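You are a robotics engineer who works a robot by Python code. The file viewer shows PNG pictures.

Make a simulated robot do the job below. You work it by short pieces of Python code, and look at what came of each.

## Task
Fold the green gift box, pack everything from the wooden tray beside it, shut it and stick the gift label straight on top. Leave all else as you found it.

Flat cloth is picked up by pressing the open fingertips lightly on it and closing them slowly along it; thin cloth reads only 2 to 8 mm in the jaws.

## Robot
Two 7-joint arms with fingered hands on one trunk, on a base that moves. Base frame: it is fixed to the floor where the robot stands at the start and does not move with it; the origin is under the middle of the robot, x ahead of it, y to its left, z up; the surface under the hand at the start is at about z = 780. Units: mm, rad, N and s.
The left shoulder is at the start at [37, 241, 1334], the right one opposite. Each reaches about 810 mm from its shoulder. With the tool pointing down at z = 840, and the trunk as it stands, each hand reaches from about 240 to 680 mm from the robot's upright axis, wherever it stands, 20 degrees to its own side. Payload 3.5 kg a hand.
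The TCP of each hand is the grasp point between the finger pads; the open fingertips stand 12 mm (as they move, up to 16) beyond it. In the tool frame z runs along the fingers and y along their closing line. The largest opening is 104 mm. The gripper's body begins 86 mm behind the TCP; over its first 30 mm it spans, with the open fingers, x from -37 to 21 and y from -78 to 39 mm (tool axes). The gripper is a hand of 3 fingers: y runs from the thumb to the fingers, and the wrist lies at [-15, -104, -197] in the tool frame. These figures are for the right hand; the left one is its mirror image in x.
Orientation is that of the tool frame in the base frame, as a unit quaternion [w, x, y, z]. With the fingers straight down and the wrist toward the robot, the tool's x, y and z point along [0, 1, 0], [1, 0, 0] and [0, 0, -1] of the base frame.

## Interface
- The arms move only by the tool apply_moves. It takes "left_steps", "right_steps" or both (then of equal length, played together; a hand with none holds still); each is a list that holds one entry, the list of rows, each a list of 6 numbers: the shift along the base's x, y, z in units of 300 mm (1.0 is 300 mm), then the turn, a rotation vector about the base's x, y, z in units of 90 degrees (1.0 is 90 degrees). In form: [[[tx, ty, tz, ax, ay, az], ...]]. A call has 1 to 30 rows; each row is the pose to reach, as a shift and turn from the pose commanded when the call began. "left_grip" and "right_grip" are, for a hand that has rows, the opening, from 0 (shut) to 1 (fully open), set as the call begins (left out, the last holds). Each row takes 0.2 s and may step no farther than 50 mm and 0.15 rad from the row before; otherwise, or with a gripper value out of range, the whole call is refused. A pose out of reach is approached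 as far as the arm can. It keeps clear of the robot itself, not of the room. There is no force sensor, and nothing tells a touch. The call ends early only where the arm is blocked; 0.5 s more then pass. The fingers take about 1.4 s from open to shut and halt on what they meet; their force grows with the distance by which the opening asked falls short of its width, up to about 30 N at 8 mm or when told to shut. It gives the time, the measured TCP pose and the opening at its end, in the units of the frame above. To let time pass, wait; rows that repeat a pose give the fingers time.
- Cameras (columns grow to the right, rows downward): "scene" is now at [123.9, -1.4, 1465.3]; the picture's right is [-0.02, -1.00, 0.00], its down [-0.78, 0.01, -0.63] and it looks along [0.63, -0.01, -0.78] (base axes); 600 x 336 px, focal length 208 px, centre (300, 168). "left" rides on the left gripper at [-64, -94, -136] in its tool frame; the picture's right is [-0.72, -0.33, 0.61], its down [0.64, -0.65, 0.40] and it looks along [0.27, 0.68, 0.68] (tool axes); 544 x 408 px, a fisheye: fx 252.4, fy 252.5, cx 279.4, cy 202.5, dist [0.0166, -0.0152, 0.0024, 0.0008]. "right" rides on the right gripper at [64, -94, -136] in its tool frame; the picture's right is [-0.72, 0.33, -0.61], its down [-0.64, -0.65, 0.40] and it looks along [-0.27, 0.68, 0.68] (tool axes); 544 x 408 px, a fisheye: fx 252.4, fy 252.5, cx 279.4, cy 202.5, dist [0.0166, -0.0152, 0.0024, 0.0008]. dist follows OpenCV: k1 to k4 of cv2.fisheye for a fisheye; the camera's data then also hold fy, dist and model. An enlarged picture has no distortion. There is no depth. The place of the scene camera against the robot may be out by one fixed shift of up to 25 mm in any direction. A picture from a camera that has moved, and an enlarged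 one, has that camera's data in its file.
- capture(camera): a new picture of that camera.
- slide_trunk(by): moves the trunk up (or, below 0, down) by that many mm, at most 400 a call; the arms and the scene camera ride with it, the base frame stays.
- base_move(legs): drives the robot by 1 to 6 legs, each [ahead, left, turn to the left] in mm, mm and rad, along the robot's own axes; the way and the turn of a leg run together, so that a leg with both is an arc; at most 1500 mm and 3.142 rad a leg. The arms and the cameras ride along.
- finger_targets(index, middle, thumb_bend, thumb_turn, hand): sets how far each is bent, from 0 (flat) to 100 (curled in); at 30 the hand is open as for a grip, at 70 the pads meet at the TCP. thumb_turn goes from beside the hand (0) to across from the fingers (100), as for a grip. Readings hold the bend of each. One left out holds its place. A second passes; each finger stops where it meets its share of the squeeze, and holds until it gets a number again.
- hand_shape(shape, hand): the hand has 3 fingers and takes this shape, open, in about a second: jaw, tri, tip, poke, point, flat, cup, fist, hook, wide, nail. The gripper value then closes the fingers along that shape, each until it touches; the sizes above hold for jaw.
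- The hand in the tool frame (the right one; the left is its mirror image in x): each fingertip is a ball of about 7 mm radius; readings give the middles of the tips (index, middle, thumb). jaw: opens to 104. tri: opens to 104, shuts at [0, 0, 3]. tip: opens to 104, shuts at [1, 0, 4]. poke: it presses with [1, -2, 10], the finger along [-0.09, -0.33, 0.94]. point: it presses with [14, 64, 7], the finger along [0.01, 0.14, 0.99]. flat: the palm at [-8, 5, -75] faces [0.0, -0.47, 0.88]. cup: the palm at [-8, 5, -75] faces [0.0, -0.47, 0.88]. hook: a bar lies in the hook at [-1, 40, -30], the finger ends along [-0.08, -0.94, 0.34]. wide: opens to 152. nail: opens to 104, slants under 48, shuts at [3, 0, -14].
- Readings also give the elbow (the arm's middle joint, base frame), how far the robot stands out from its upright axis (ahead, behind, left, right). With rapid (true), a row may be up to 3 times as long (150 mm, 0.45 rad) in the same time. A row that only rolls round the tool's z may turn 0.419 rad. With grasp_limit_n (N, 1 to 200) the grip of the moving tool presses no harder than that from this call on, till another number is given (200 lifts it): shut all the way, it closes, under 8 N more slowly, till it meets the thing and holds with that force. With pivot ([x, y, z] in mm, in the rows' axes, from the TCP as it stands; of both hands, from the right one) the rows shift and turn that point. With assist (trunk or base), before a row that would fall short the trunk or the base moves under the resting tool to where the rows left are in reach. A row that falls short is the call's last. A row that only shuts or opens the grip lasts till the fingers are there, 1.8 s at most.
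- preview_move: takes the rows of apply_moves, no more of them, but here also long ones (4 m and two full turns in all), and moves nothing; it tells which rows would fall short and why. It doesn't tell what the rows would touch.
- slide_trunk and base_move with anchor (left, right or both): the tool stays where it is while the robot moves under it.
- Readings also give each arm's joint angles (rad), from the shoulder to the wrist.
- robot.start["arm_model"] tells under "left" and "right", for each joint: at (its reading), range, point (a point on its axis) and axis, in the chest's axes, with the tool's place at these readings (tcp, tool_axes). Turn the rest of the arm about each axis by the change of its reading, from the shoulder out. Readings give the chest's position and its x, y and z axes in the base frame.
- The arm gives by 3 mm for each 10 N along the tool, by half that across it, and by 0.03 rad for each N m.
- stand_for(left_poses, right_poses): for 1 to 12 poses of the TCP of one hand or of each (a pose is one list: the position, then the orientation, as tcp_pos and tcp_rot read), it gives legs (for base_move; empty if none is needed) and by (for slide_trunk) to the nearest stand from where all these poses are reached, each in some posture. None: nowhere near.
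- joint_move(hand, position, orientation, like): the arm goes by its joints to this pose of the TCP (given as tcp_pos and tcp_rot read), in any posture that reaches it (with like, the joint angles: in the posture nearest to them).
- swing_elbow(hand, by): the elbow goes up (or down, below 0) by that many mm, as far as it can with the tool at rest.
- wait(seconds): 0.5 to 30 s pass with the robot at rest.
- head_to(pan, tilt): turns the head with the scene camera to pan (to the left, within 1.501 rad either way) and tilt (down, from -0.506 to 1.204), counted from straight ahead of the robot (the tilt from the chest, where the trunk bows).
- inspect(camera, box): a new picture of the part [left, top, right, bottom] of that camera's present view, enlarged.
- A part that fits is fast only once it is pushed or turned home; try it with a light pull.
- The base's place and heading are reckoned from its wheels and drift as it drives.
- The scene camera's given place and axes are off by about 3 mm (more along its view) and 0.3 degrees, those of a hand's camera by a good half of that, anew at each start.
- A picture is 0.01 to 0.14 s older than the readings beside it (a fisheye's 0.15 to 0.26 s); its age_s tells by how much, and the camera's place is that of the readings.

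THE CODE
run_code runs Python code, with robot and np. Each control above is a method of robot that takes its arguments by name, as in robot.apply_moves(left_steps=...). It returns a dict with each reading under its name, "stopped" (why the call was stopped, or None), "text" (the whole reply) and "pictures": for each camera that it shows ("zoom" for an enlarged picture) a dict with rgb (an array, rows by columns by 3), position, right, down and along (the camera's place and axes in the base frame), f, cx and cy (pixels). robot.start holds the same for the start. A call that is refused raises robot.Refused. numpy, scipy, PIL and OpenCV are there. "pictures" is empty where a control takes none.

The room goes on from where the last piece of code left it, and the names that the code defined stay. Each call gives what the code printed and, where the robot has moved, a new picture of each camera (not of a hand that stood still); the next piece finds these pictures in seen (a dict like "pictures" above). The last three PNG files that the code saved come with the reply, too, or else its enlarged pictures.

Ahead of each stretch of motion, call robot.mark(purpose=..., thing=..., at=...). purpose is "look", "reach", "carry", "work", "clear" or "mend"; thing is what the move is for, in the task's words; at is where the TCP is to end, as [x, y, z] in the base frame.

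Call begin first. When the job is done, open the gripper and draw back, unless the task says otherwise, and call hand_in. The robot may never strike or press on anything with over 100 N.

Request:
begin()

```text
The code runs in /workdir/runs/start0.
time: 0.0
left_tcp_pos: [358.2, 197.9, 1033.4]
left_tcp_rot: [0.0, 0.707, 0.707, -0.001]
left_opening: 103.7
left_shape: jaw
left_bend: [30.0, 30.0, 30.0, 97.0]
left_fingertips: [[-6.6, 58.1, 3.3], [11.4, 58.8, 3.8], [-0.9, -59.5, 2.1]]
left_joint angles: [0.087, 0.3, -0.272, 2.487, 0.084, -1.822, 0.415]
left_elbow: [76.2, 320.2, 1046.3]
right_tcp_pos: [453.4, -134.0, 1018.8]
right_tcp_rot: [0.0, 0.707, 0.707, 0.0]
right_opening: 103.5
right_shape: jaw
right_bend: [30.0, 30.0, 30.0, 97.0]
right_fingertips: [[6.2, 58.3, 3.0], [-11.0, 58.8, 4.0], [0.1, -58.5, 2.0]]
right_joint angles: [0.506, 0.374, -0.656, 2.07, 0.173, -1.686, 0.745]
right_elbow: [183.8, -334.5, 1089.7]
trunk travel left (down, up): [-429.0, 325.0]
robot x, y, heading: [-2.2, -2.6, 0.001]
stands out: [529.0, 240.0, 386.0, 405.0]
chest position: [18.3, 0.2, 1334.3]
chest axes: [[0.9989, 0.0, -0.0478], [0.0, 1.0, 0.0], [0.0478, 0.0, 0.9989]]
head pan, tilt: [-0.016, 0.89]
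at 0 s; pictures: scene, right, left
```

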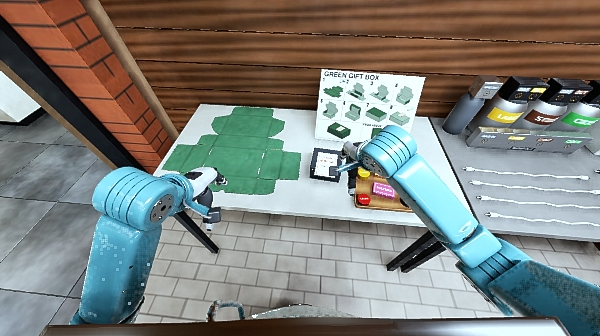

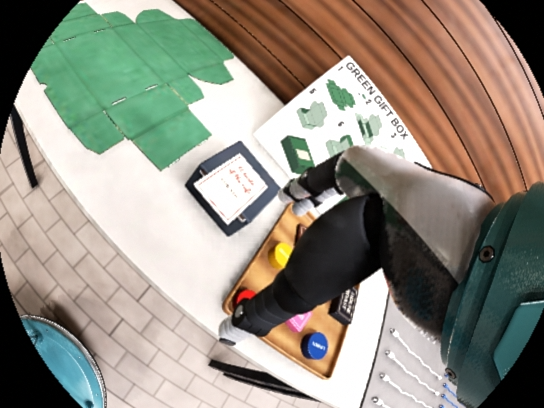

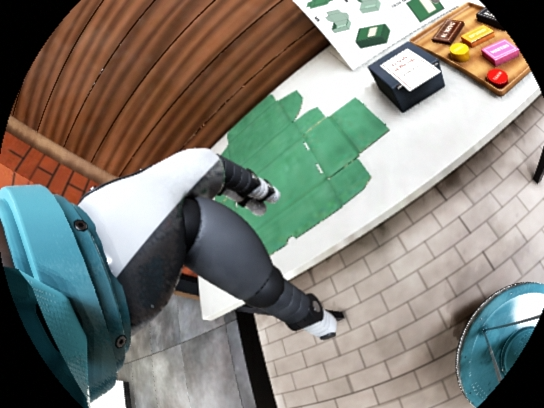

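```python
import numpy as np, cv2, os
from PIL import Image
print(os.getcwd())
print(robot.start.keys())
print(robot.start['text'])
print(robot.start['arm_model'])
for k,p in robot.start['pictures'].items():
    print(k,{a:(b if a!='rgb' else b.shape) for a,b in p.items()})
z1=robot.inspect(camera='scene',box=[310,60,430,150])
z2=robot.inspect(camera='scene',box=[155,95,315,205])
z3=robot.inspect(camera='scene',box=[300,135,430,220])
print(z1['text'])
print({a:(b if a!='rgb' else b.shape) for a,b in z1['pictures']['zoom'].items()})
```

```text
/workdir/runs/start0
dict_keys(['stopped', 'text', 'time', 'left_tcp_pos', 'left_tcp_rot', 'left_opening', 'left_shape', 'left_bend', 'left_fingertips', 'left_joint angles', 'left_elbow', 'right_tcp_pos', 'right_tcp_rot', 'right_opening', 'right_shape', 'right_bend', 'right_fingertips', 'right_joint angles', 'right_elbow', 'trunk travel left (down, up)', 'robot x, y, heading', 'stands out', 'chest position', 'chest axes', 'head pan, tilt', 'pictures', 'arm_model'])
time: 0.0
left_tcp_pos: [358.2, 197.9, 1033.4]
left_tcp_rot: [0.0, 0.707, 0.707, -0.001]
left_opening: 103.7
left_shape: jaw
left_bend: [30.0, 30.0, 30.0, 97.0]
left_fingertips: [[-6.6, 58.1, 3.3], [11.4, 58.8, 3.8], [-0.9, -59.5, 2.1]]
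left_joint angles: [0.087, 0.3, -0.272, 2.487, 0.084, -1.822, 0.415]
left_elbow: [76.2, 320.2, 1046.3]
right_tcp_pos: [453.4, -134.0, 1018.8]
right_tcp_rot: [0.0, 0.707, 0.707, 0.0]
right_opening: 103.5
right_shape: jaw
right_bend: [30.0, 30.0, 30.0, 97.0]
right_fingertips: [[6.2, 58.3, 3.0], [-11.0, 58.8, 4.0], [0.1, -58.5, 2.0]]
right_joint angles: [0.506, 0.374, -0.656, 2.07, 0.173, -1.686, 0.745]
right_elbow: [183.8, -334.5, 1089.7]
trunk travel left (down, up): [-429.0, 325.0]
robot x, y, heading: [-2.2, -2.6, 0.001]
stands out: [529.0, 240.0, 386.0, 405.0]
chest position: [18.3, 0.2, 1334.3]
chest axes: [[0.9989, 0.0, -0.0478], [0.0, 1.0, 0.0], [0.0478, 0.0, 0.9989]]
head pan, tilt: [-0.016, 0.89]
{'left': {'at': [0.08709, 0.30002, -0.27157, 2.48657, 0.08395, -1.82177, 0.41504], 'range': [[-1.15192, 2.96706], [-0.40143, 2.56563], [-2.56563, 2.56563], [0.03491, 2.51327], [-2.86234, 2.86234], [-2.00713, 2.00713], [-3.00197, 3.00197]], 'point': [[20.0, 173.5, 0.0], [20.0, 240.5, 0.0], [27.5, 267.3, -86.1], [72.8, 322.3, -286.9], [142.9, 286.9, -235.9], [241.9, 212.9, -92.5], [277.1, 212.9, -134.8]], 'axis': [[0.0, -1.0, 0.0], [0.9962, 0.0, 0.087], [-0.0831, -0.2956, 0.9517], [-0.2424, -0.9203, -0.307], [-0.523, 0.3905, -0.7576], [-0.3101, -0.9151, -0.2577], [-0.6392, 0.0001, 0.769]], 'slides': [False, False, False, False, False, False, False], 'tcp': [355.6, 197.8, -284.6], 'tool_axes': [[0.0, 1.0, -0.0001], [0.9989, 0.0, 0.0477], [0.0477, -0.0001, -0.9989]]}, 'right': {'at': [0.50545, 0.37367, -0.65694, 2.06944, 0.17209, -1.68634, 0.74491], 'range': [[-1.15192, 2.96706], [-0.40143, 2.56563], [-2.56563, 2.56563], [0.03491, 2.51327], [-2.86234, 2.86234], [-2.00713, 2.00713], [-3.00197, 3.00197]], 'point': [[20.0, -173.5, 0.0], [20.0, -240.5, 0.0], [60.8, -273.5, -73.7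], [179.0, -334.3, -240.3], [244.8, -275.6, -208.8], [337.1, -148.1, -103.7], [372.2, -148.0, -146.0]], 'axis': [[0.0, -1.0, 0.0], [-0.875, 0.0, -0.4841], [0.4507, -0.365, -0.8146], [0.3944, -0.7373, 0.5485], [0.4877, 0.6739, 0.555], [0.522, -0.7347, 0.4333], [0.6389, 0.0002, -0.7693]], 'slides': [False, False, False, False, False, False, False], 'tcp': [450.8, -132.9, -295.8], 'tool_axes': [[-0.0006, 1.0, -0.0003], [0.9989, 0.0007, 0.0473], [0.0473, -0.0002, -0.9989]]}}
scene {'position': array([ 1.2390e+02, -1.4000e+00,  1.4653e+03]), 'right': array([-0.0157, -0.9999,  0.    ]), 'down': array([-0.7774,  0.0122, -0.6289]), 'along': array([ 0.6288, -0.0099, -0.7775]), 'f': 207.7, 'cx': 300.0, 'cy': 168.0, 'age_s': 0.029, 'rgb': (336, 600, 3)}
right {'position': array([ 359.8,  -68.3, 1153. ]), 'right': array([ 0.328 , -0.7188,  0.6131]), 'down': array([-0.6519, -0.6419, -0.4038]), 'along': array([ 0.6836, -0.2673, -0.6791]), 'f': 252.4, 'cx': 279.4, 'cy': 202.5, 'fy': 252.5, 'dist': array([ 0.0166, -0.0152,  0.0024,  0.0008]), 'model': 'fisheye', 'age_s': 0.226, 'rgb': (408, 544, 3)}
left {'position': array([ 264.5,  133.7, 1168.8]), 'right': array([-0.327 , -0.72  , -0.6122]), 'down': array([-0.654 ,  0.64  , -0.4034]), 'along': array([ 0.6822,  0.2685, -0.6801]), 'f': 252.4, 'cx': 279.4, 'cy': 202.5, 'fy': 252.5, 'dist': array([ 0.0166, -0.0152,  0.0024,  0.0008]), 'model': 'fisheye', 'age_s': 0.192, 'rgb': (408, 544, 3)}
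3.73 times; it has an f, cx and cy of its own
{'position': array([ 1.2390e+02, -1.4000e+00,  1.4653e+03]), 'right': array([-0.0157, -0.9999,  0.    ]), 'down': array([-0.7774,  0.0122, -0.6289]), 'along': array([ 0.6288, -0.0099, -0.7775]), 'f': 775.4, 'cx': 38.7, 'cy': 403.2, 'age_s': 0.029, 'rgb': (336, 600, 3)}
at 0 s; pictures: 002_zoom.png, 003_zoom.png, 004_zoom.png
```

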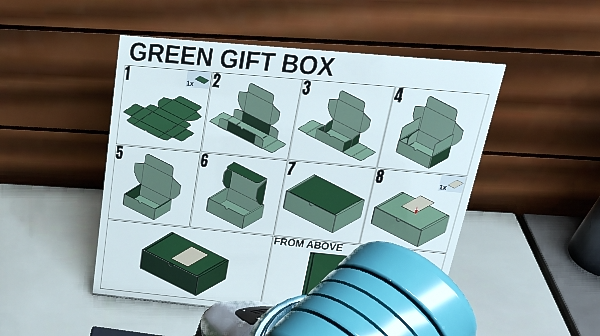

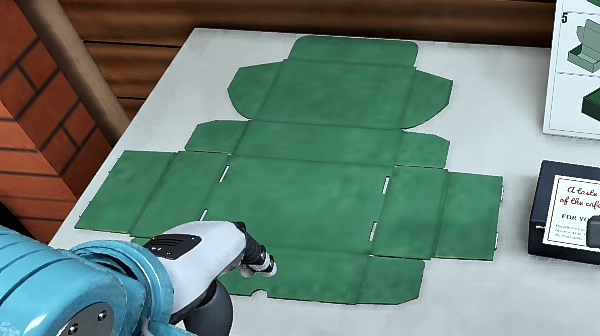

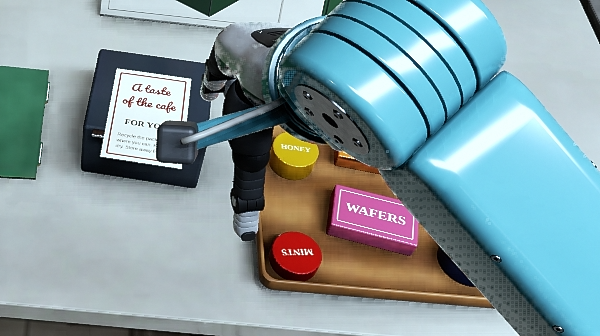

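```python
def save(p,name,scale=1):
    im=Image.fromarray(np.asarray(p['rgb']).astype(np.uint8))
    if scale!=1: im=im.resize((int(im.width*scale),int(im.height*scale)),Image.LANCZOS)
    im.save(name)
def zoom(cam,box,name=None,scale=1):
    r=robot.inspect(camera=cam,box=box); p=r['pictures']['zoom']
    if name: save(p,name,scale)
    return p
a=zoom('scene',[318,76,378,110],'a.png',2)
b=zoom('scene',[366,76,426,112],'b.png',2)
c=zoom('scene',[314,98,374,142],'c.png',2)
```

```text
at 0 s; pictures: a.png, b.png, c.png
```

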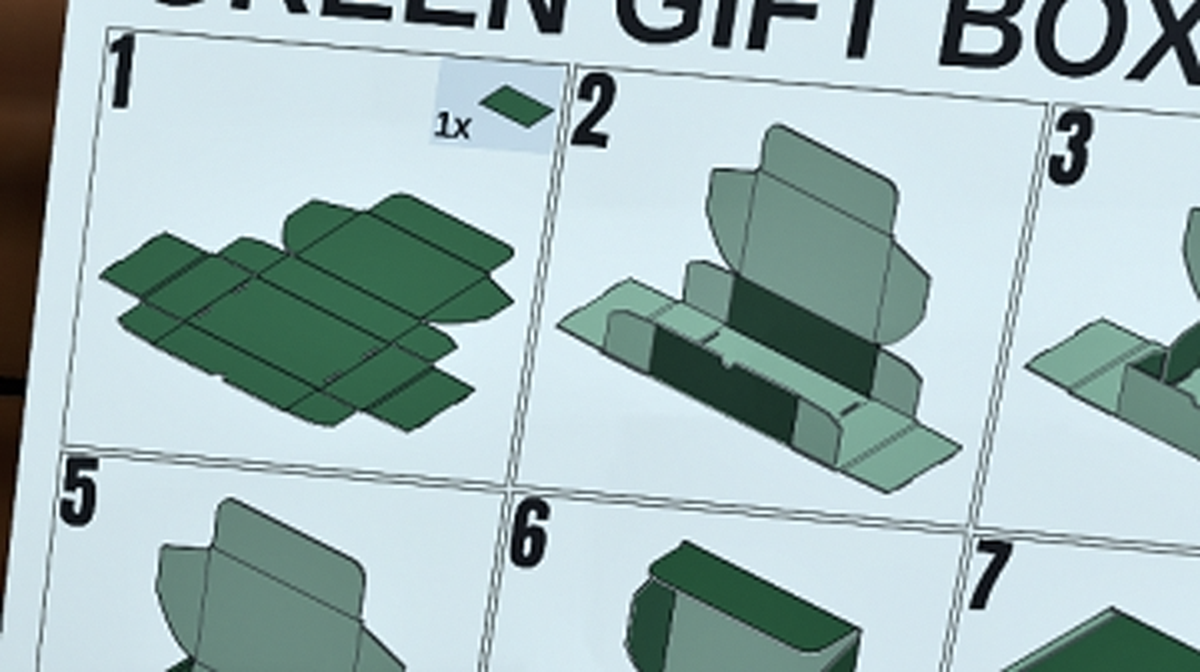

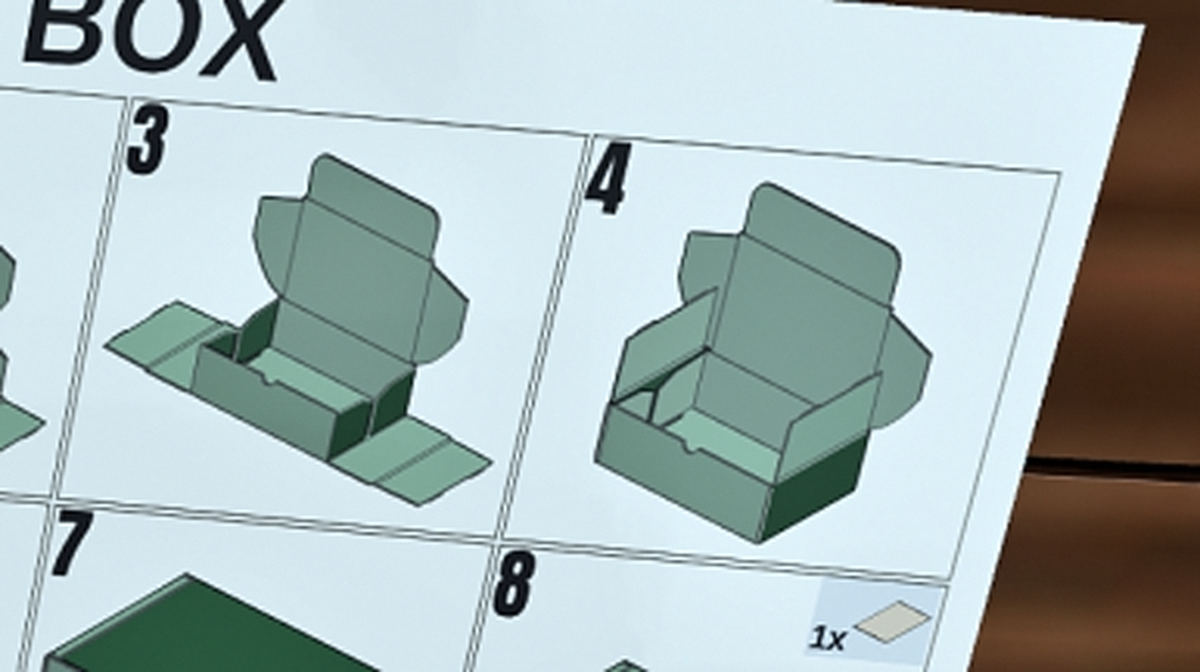

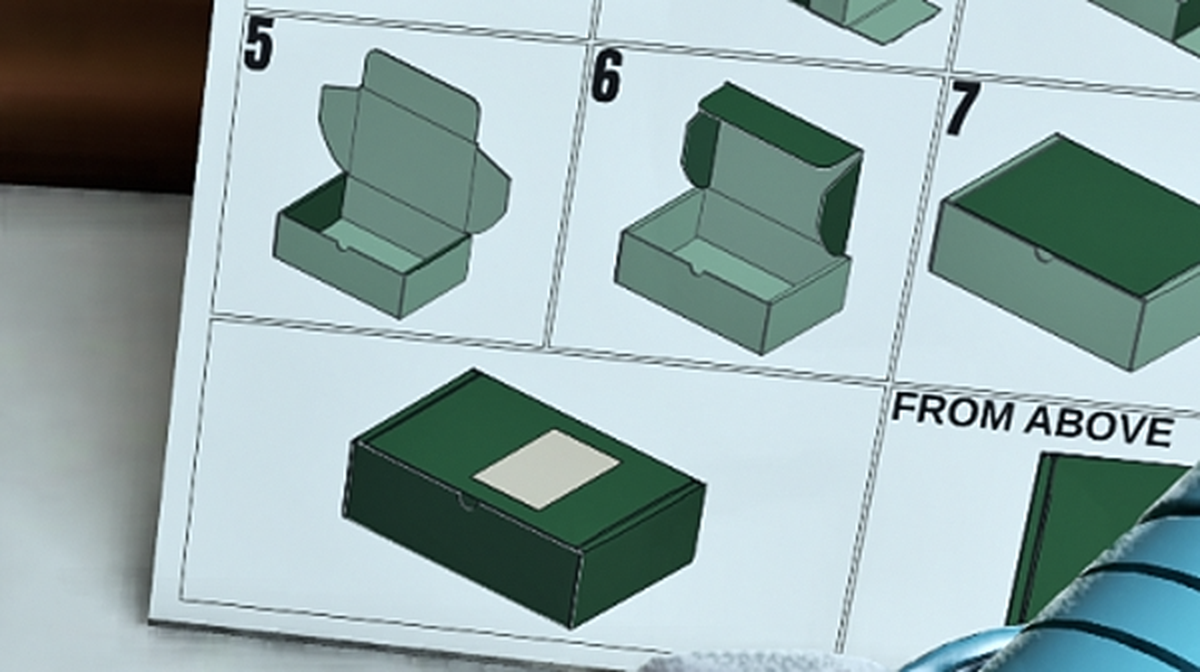

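```python
a=zoom('left',[290,0,470,100],'a.png',2)
b=zoom('right',[170,130,300,240],'b.png',2)
c=zoom('left',[360,0,540,120],'c.png',2)
```

```text
at 0 s; pictures: a.png, b.png, c.png
```

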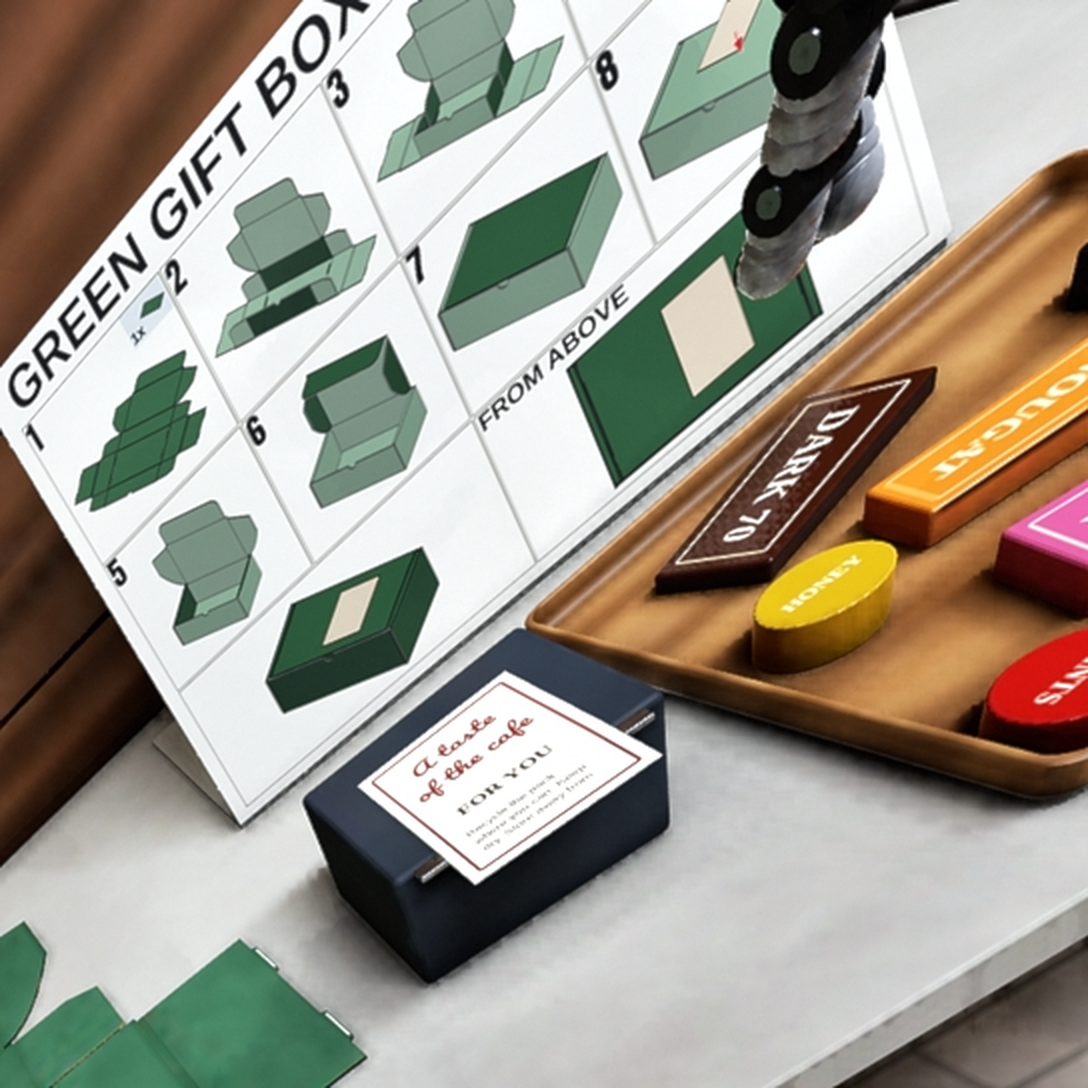

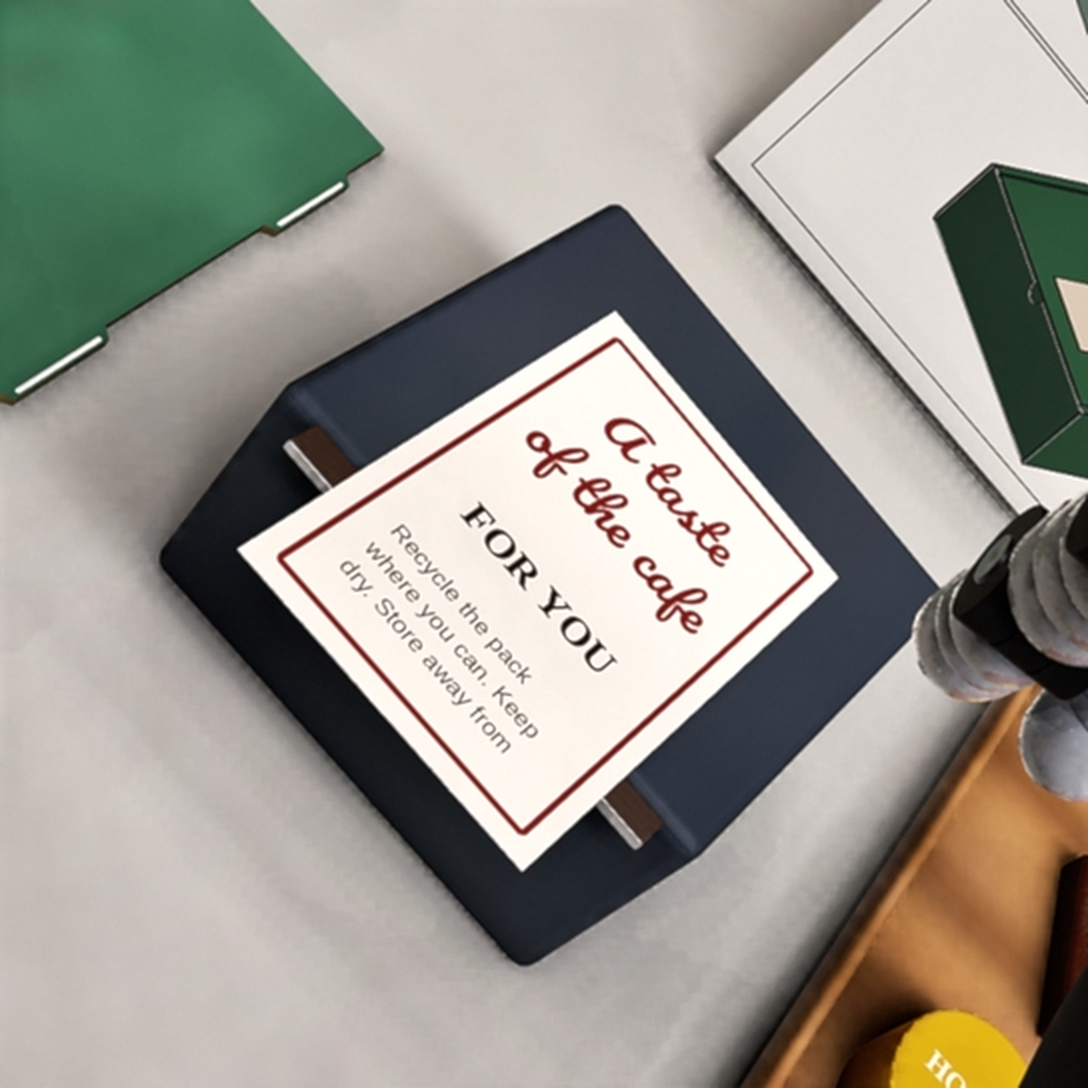

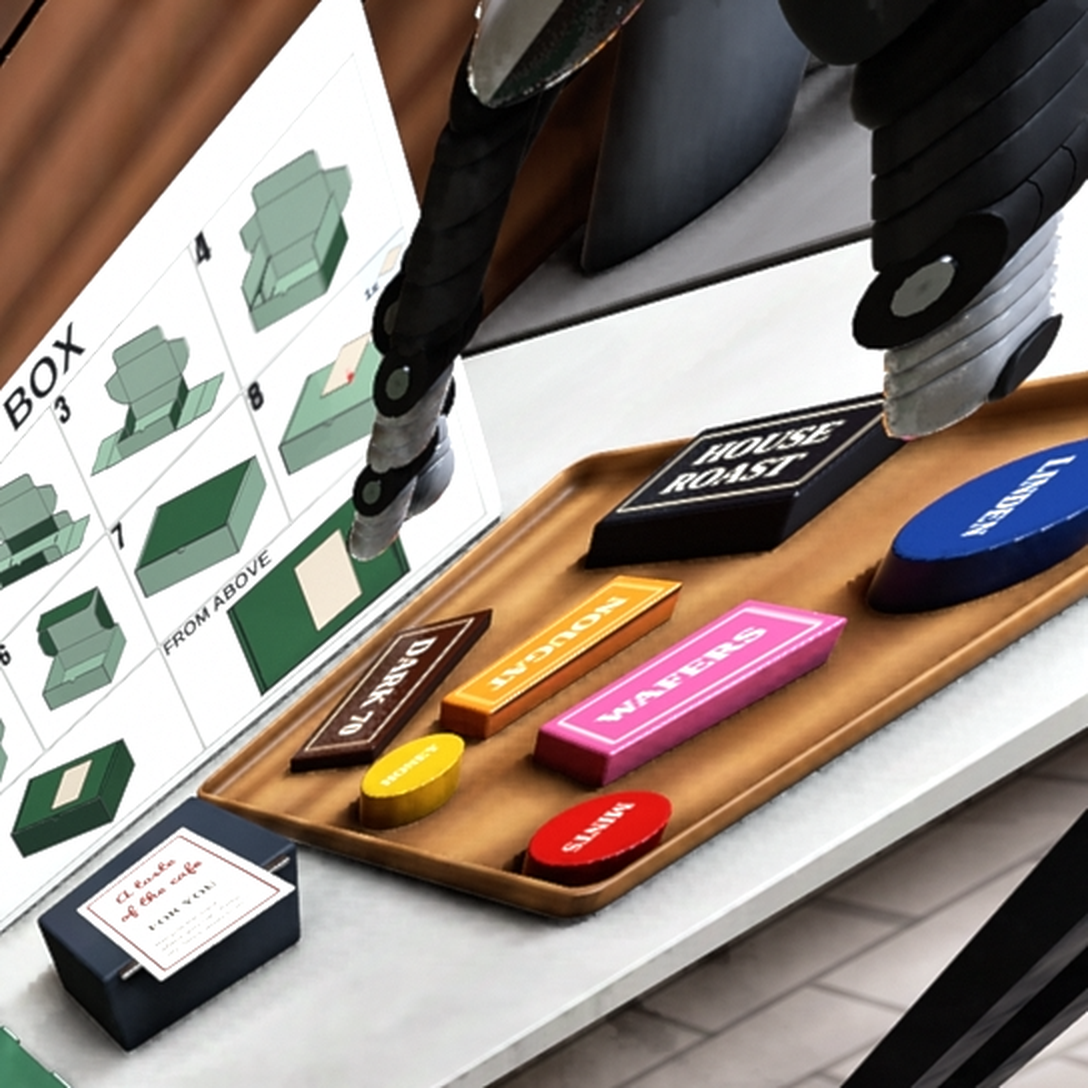

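```python
def proj(p,X):
    X=np.atleast_2d(np.asarray(X,float))-np.asarray(p['position'])
    x=X@np.asarray(p['right']); y=X@np.asarray(p['down']); z=X@np.asarray(p['along'])
    if p.get('model')=='fisheye':
        r=np.hypot(x,y); th=np.arctan2(r,z); k=p['dist']
        td=th*(1+k[0]*th**2+k[1]*th**4+k[2]*th**6+k[3]*th**8)
        s=td/np.maximum(r,1e-9)
        return np.stack([p['f']*x*s+p['cx'],p['fy']*y*s+p['cy']],1)
    z=np.where(z>1e-6,z,np.nan)
    return np.stack([p['f']*x/z+p['cx'],p.get('fy',p['f'])*y/z+p['cy']],1)
def ray(p,u,v):
    x=(u-p['cx'])/p['f']; y=(v-p['cy'])/p.get('fy',p['f'])
    if p.get('model')=='fisheye':
        td=np.hypot(x,y); th=td; k=p['dist']
        for _ in range(20):
            th=td/(1+k[0]*th**2+k[1]*th**4+k[2]*th**6+k[3]*th**8)
        s=np.sin(th)/max(td,1e-9); d=np.array([x*s,y*s,np.cos(th)])
    else: d=np.array([x,y,1.])
    D=d[0]*np.asarray(p['right'])+d[1]*np.asarray(p['down'])+d[2]*np.asarray(p['along'])
    return np.asarray(p['position'],float),D/np.linalg.norm(D)
def onz(p,u,v,z):
    o,d=ray(p,u,v); return o+d*(z-o[2])/d[2]
def tri(obs):
    A=np.zeros((3,3));b=np.zeros(3);L=[]
    for p,u,v in obs:
        o,d=ray(p,u,v); M=np.eye(3)-np.outer(d,d);A+=M;b+=M@o;L.append((o,M))
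    X=np.linalg.solve(A,b)
    return X,[float(np.linalg.norm(M@(X-o))) for o,M in L]
def ortho(ps,xr,yr,z,s=2,grid=50):
    # image: up=+x, left=+y
    xs=np.arange(xr[1],xr[0],-1/s); ys=np.arange(yr[1],yr[0],-1/s)
    Y,X=np.meshgrid(ys,xs); P=np.stack([X.ravel(),Y.ravel(),np.full(X.size,z)],1)
    out=np.zeros(X.shape+(3,),np.uint8); best=np.full(X.shape,-1.)
    for p in ps:
        uv=np.nan_to_num(proj(p,P),nan=-1e4).reshape(X.shape+(2,)).astype(np.float32)
        h,w=p['rgb'].shape[:2]
        im=cv2.remap(np.asarray(p['rgb']),uv[...,0]-0.5,uv[...,1]-0.5,cv2.INTER_CUBIC)
        m=np.minimum(np.minimum(uv[...,0],w-uv[...,0]),np.minimum(uv[...,1],h-uv[...,1]))
        ok=(m>2)&(m>best); out[ok]=im[ok]; best[ok]=m[ok]
    if grid:
        for x in range(int(np.ceil(xr[0]/grid))*grid,int(xr[1]),grid):
            r=int(round((xr[1]-x)*s)); cv2.line(out,(0,r),(14,r),(255,0,0),1); cv2.putText(out,str(x),(16,r+4),0,0.45,(255,0,0),1)
            for y in range(int(np.ceil(yr[0]/grid))*grid,int(yr[1]),grid):
                c=int(round((yr[1]-y)*s)); cv2.drawMarker(out,(c,r),(255,0,0),cv2.MARKER_CROSS,5,1)
        for y in range(int(np.ceil(yr[0]/grid))*grid,int(yr[1]),grid):
            c=int(round((yr[1]-y)*s)); cv2.line(out,(c,0),(c,14),(255,0,0),1); cv2.putText(out,str(y),(c-12,28),0,0.45,(255,0,0),1)
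    return out
sc=[]
for x in range(145,320,45):
    for y in range(98,210,28):
        sc.append(zoom('scene',[x,y,x+62,y+35]))
o=ortho(sc,(380,950),(-30,620),781,s=2)
Image.fromarray(o).save('o_scene.png')
rt=[]
for x in range(20,230,70):
    for y in range(0,170,70):
        rt.append(zoom('right',[x,y,x+95,y+95]))
Image.fromarray(ortho(rt,(380,950),(-30,620),781,s=2)).save('o_right.png')
lt=[]
for x in range(190,390,70):
    for y in range(70,260,70):
        lt.append(zoom('left',[x,y,x+95,y+95]))
Image.fromarray(ortho(lt,(380,950),(-30,620),781,s=2)).save('o_left.png')
```

```text
at 0 s; pictures: o_scene.png, o_right.png, o_left.png
```

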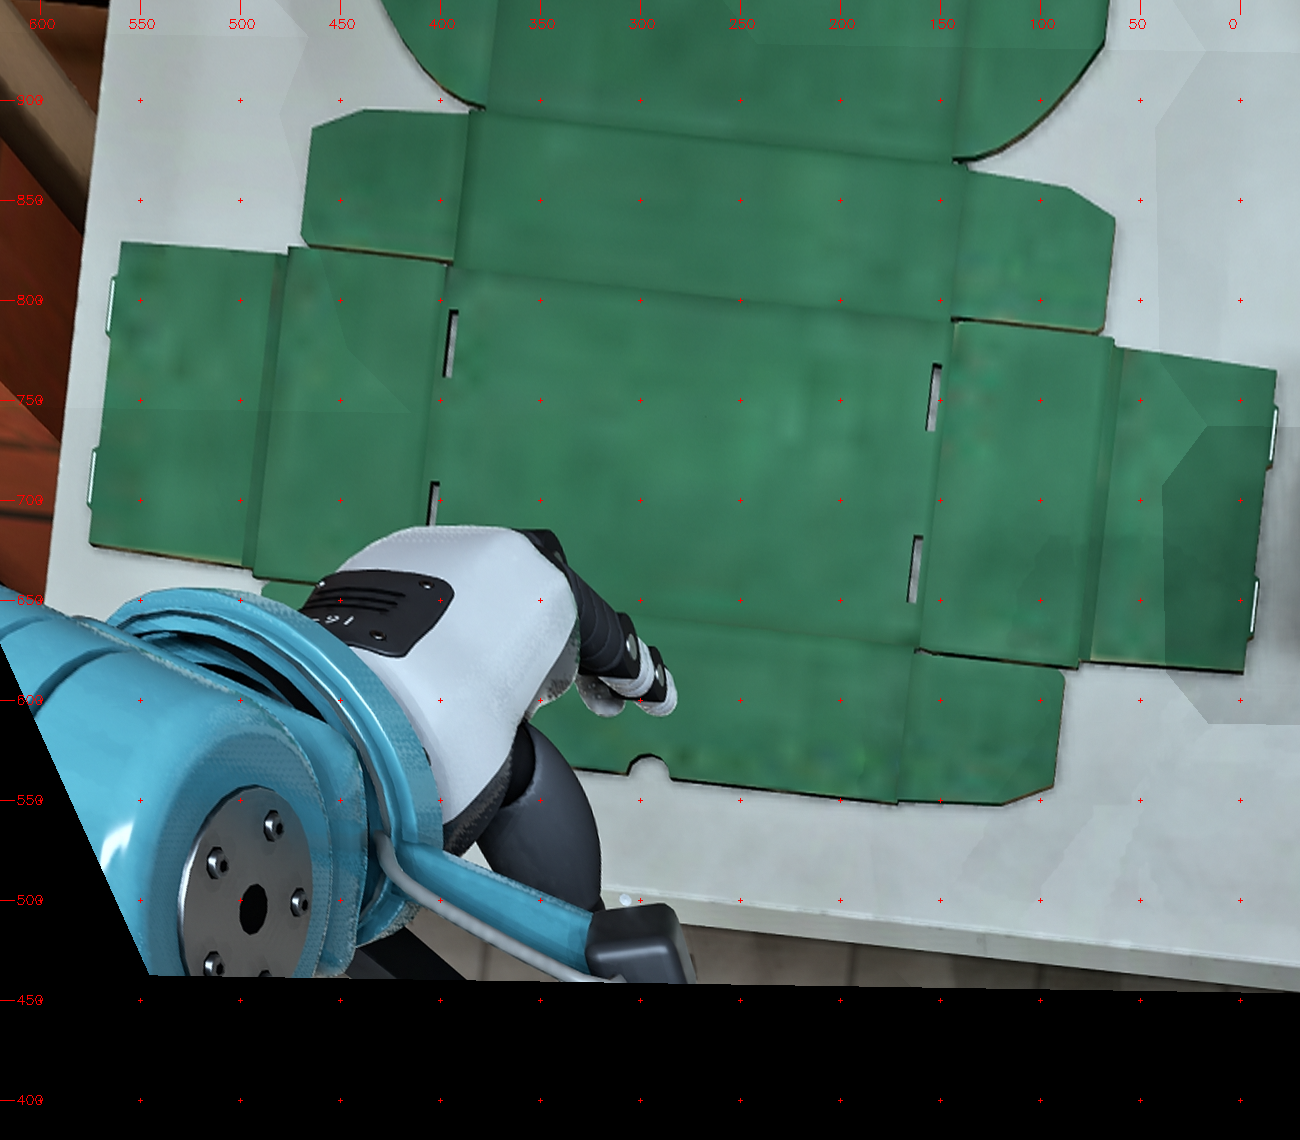

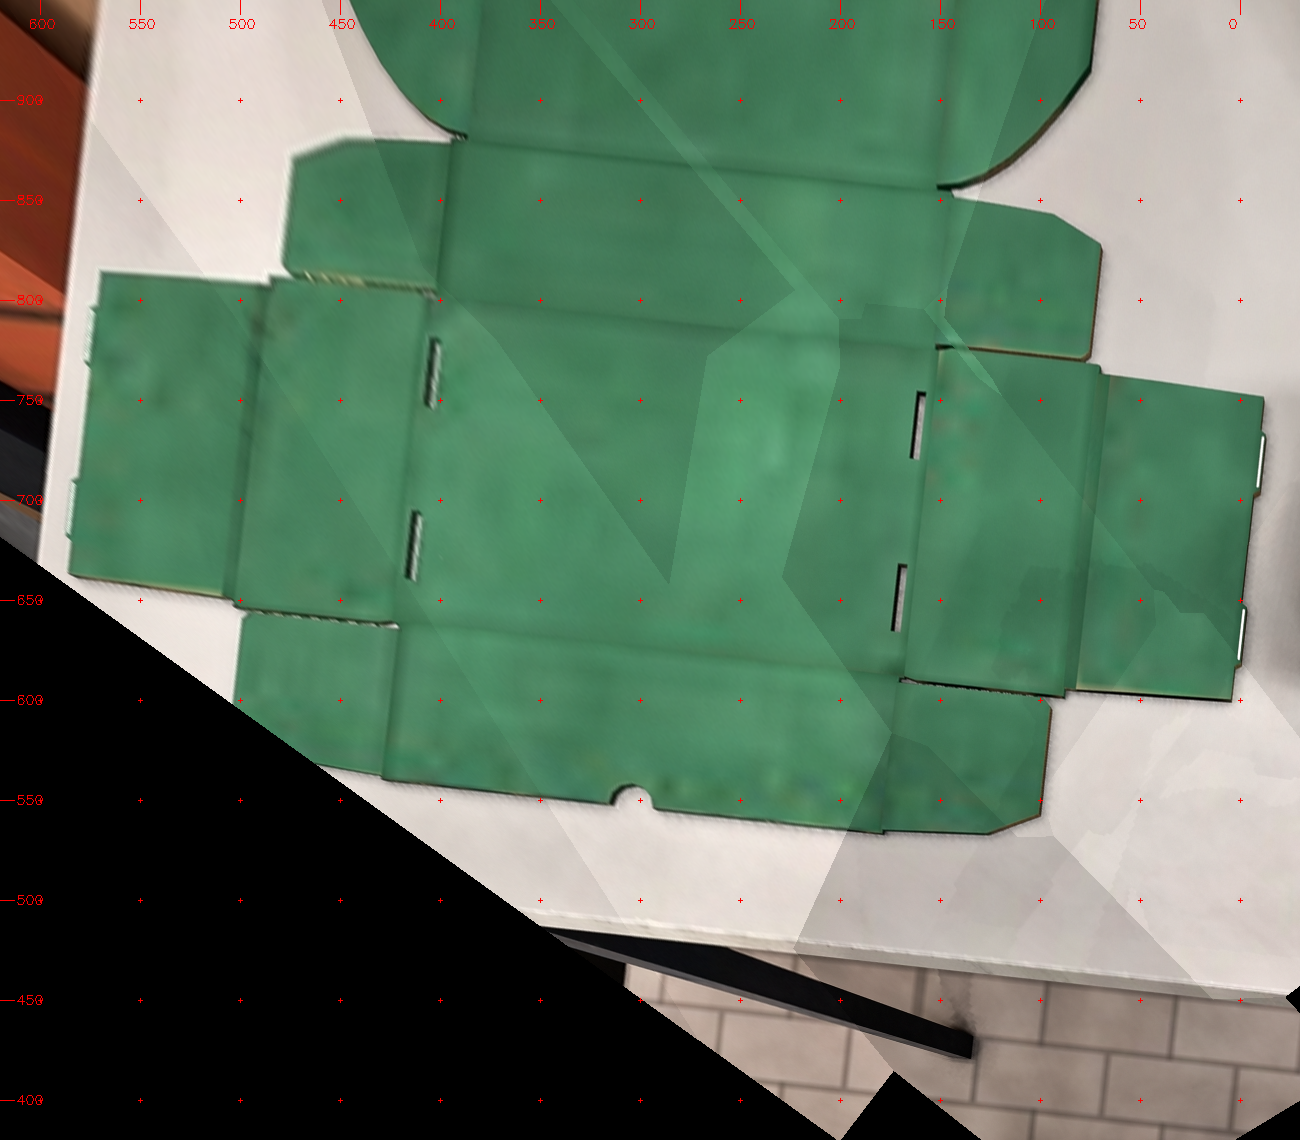

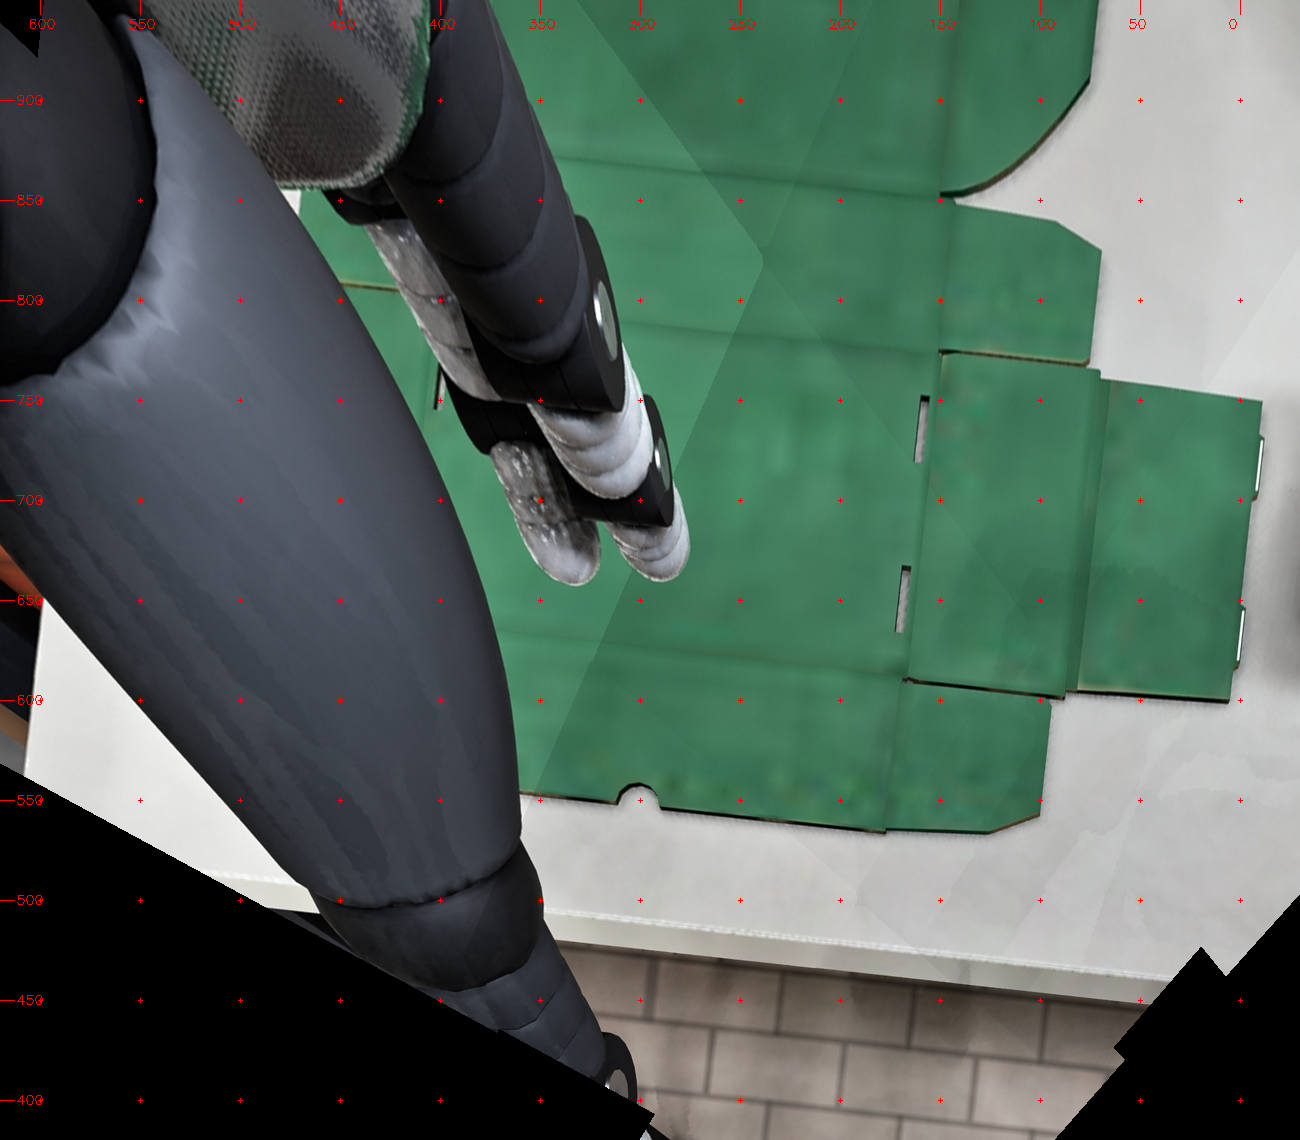

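```python
class Fr:
    def __init__(s,x,y,th,z=780.):
        s.o=np.array([x,y,z],float); s.th=th; c,n=np.cos(th),np.sin(th); s.R=np.array([[c,-n,0],[n,c,0],[0,0,1]])
    def w(s,p): return np.asarray(p,float)@s.R.T+s.o
    def l(s,P): return (np.asarray(P,float)-s.o)@s.R
def orthoF(ps,F,xr,yr,z,s=2,grid=50):
    q=[]
    for p in ps:
        d=dict(p); d['position']=F.l(p['position'])
        for k in('right','down','along'): d[k]=np.asarray(p[k])@F.R
        q.append(d)
    return ortho(q,xr,yr,z,s,grid)
B=Fr(706.7,285.5,-0.103)
for x in range(170,330,45):
    for y in range(88,100,28):
        sc.append(zoom('scene',[x,y,x+62,y+35]))
def shifted(ps,d):
    return [dict(p,position=np.asarray(p['position'])+d) for p in ps]
SC=np.array([-14.5,8.,0])
Image.fromarray(orthoF(shifted(sc,SC),B,(-230,470),(-330,330),2,s=2)).save('o_scene.png')
rt+= [zoom('right',[x,0,x+70,70]) for x in (60,110,160,200)]
Image.fromarray(orthoF(rt,B,(-230,470),(-330,330),2,s=2)).save('o_right.png')
a=zoom('right',[70,80,170,180],'a.png',2)
```

```text
at 0 s; pictures: o_scene.png, o_right.png, a.png
```

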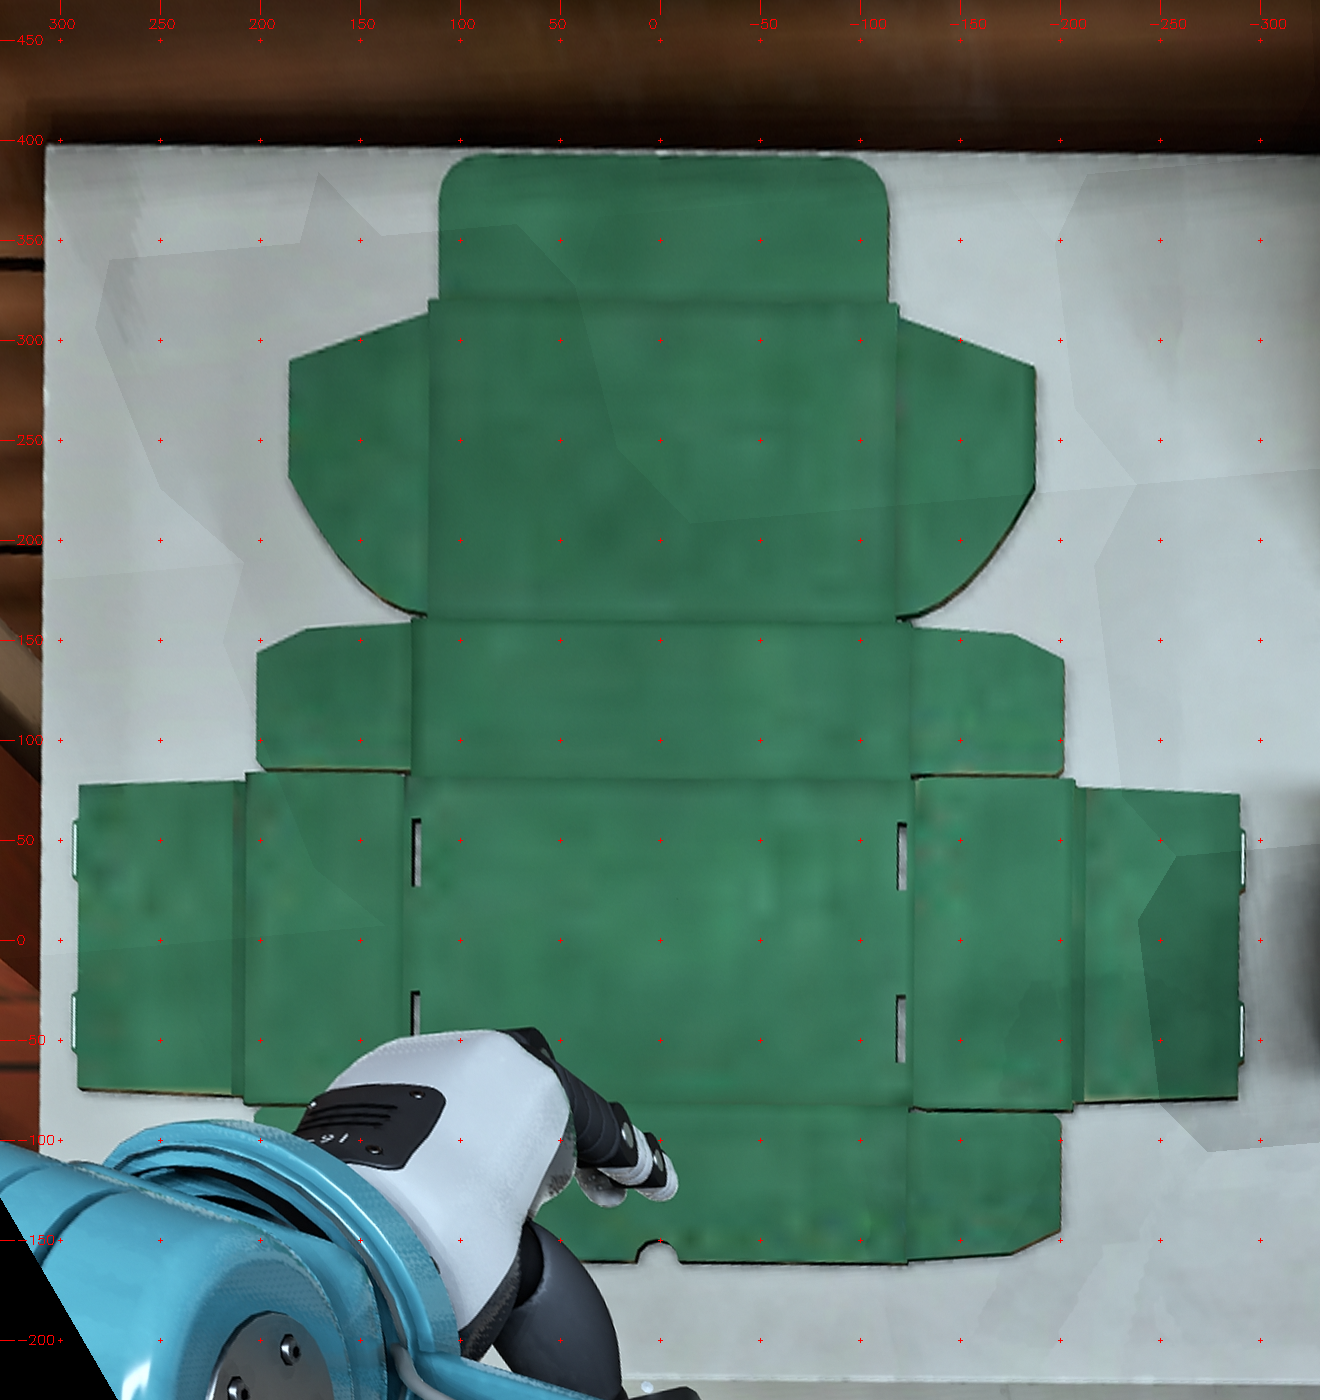

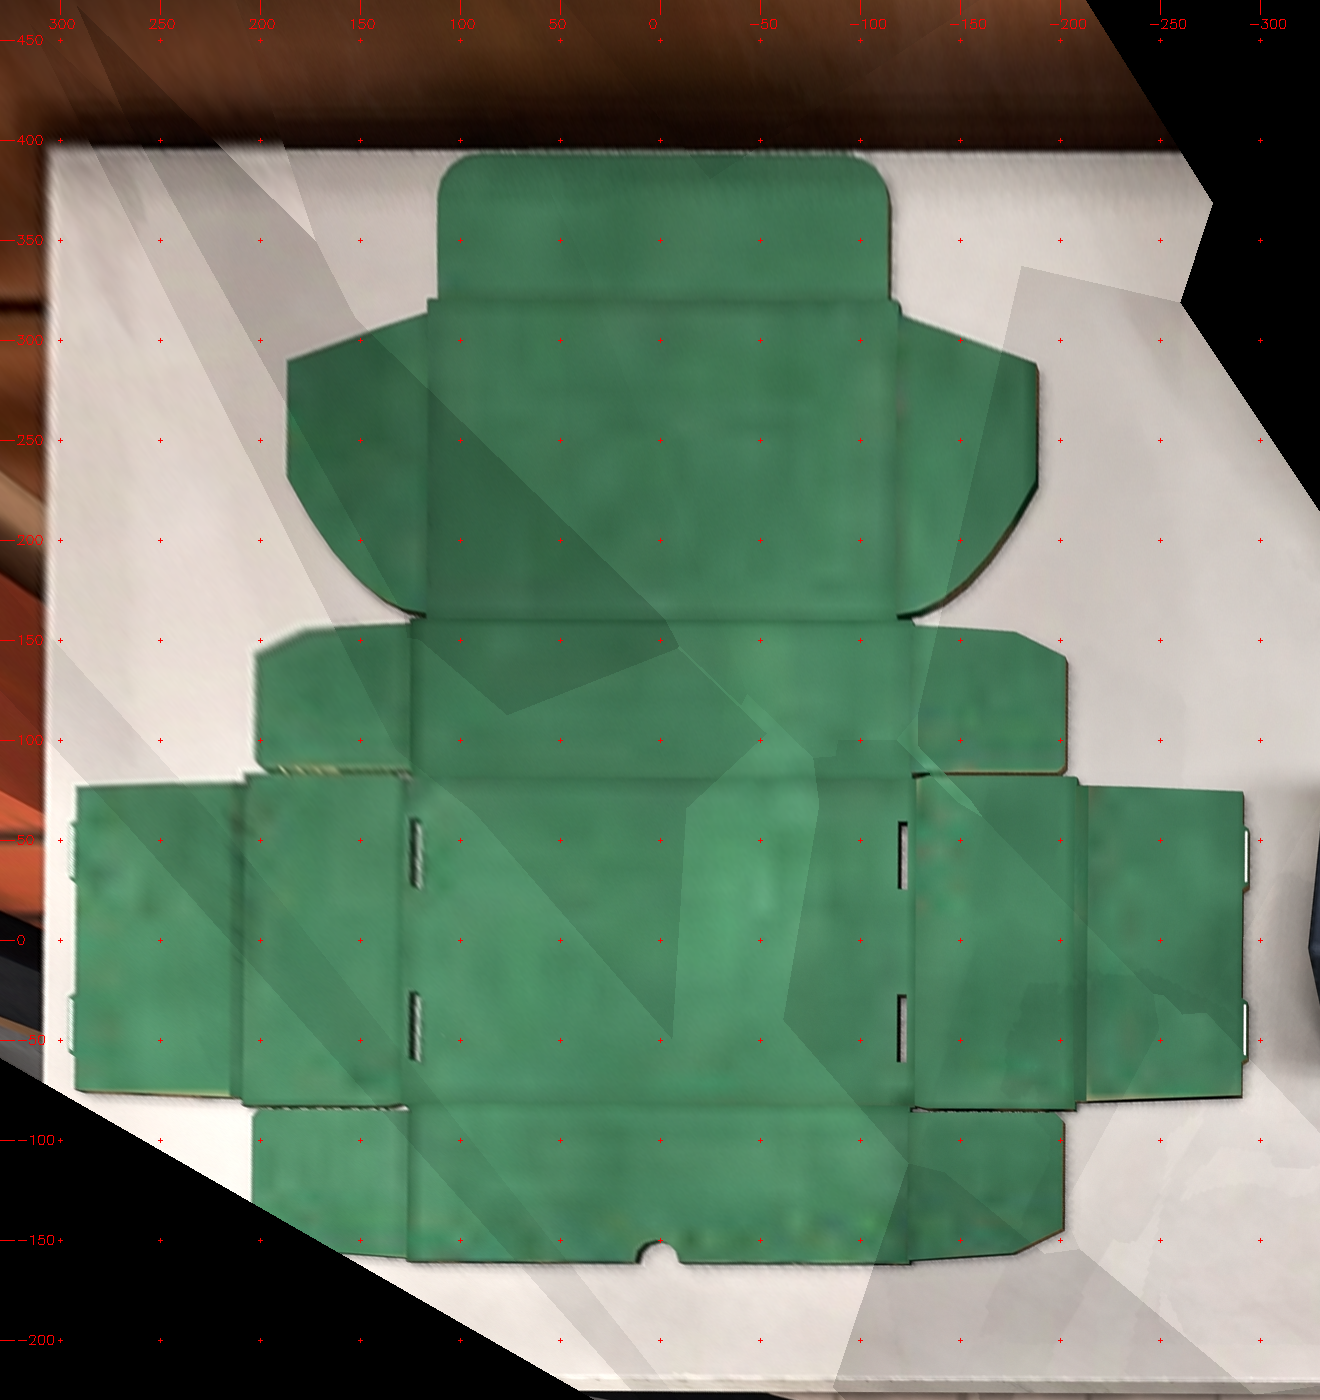

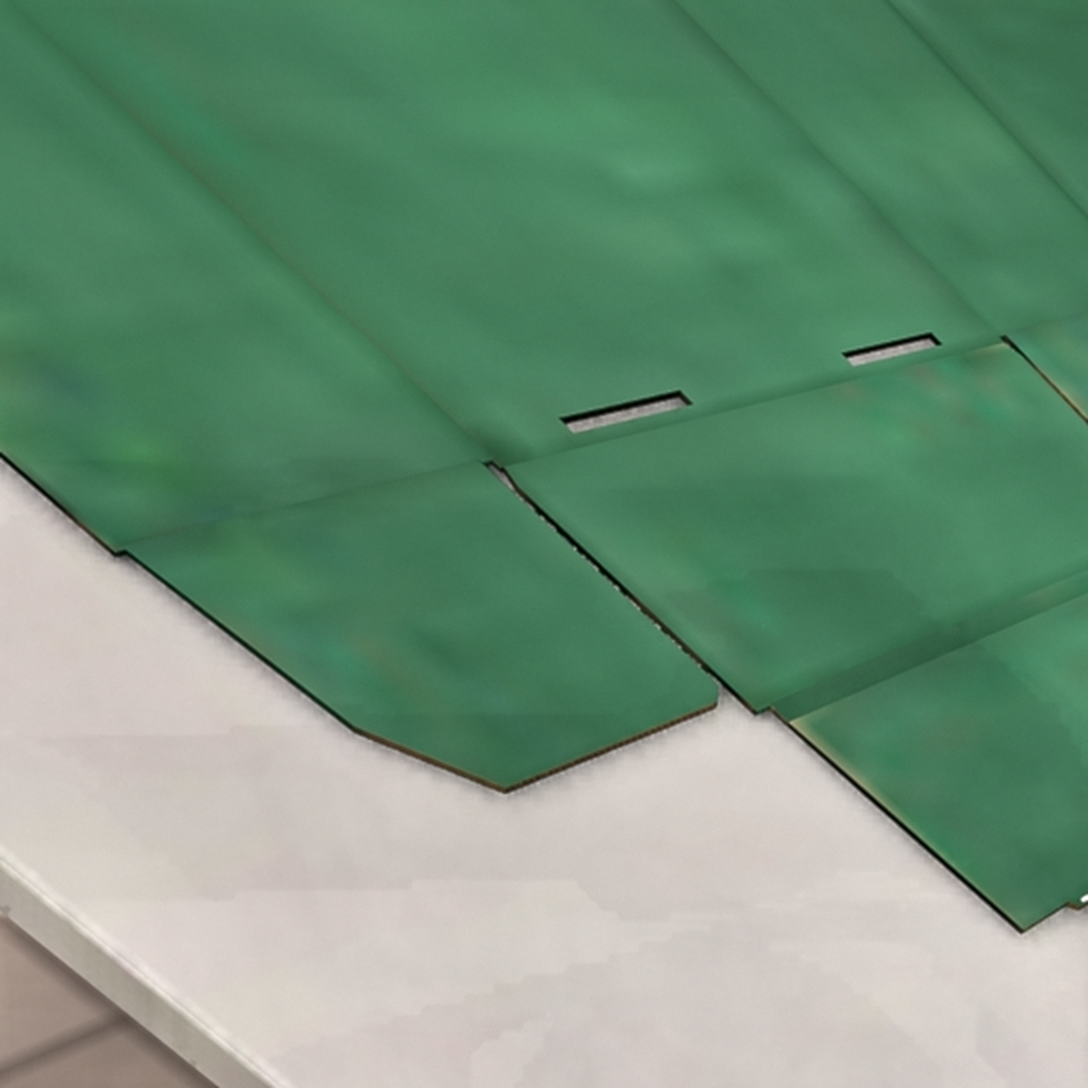

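```python
a=zoom('left',[220,150,300,230],'a.png',2)
b=zoom('left',[290,285,360,355],'b.png',2)
c=zoom('scene',[170,155,250,230],'c.png',2)
```

```text
at 0 s; pictures: a.png, b.png, c.png
```

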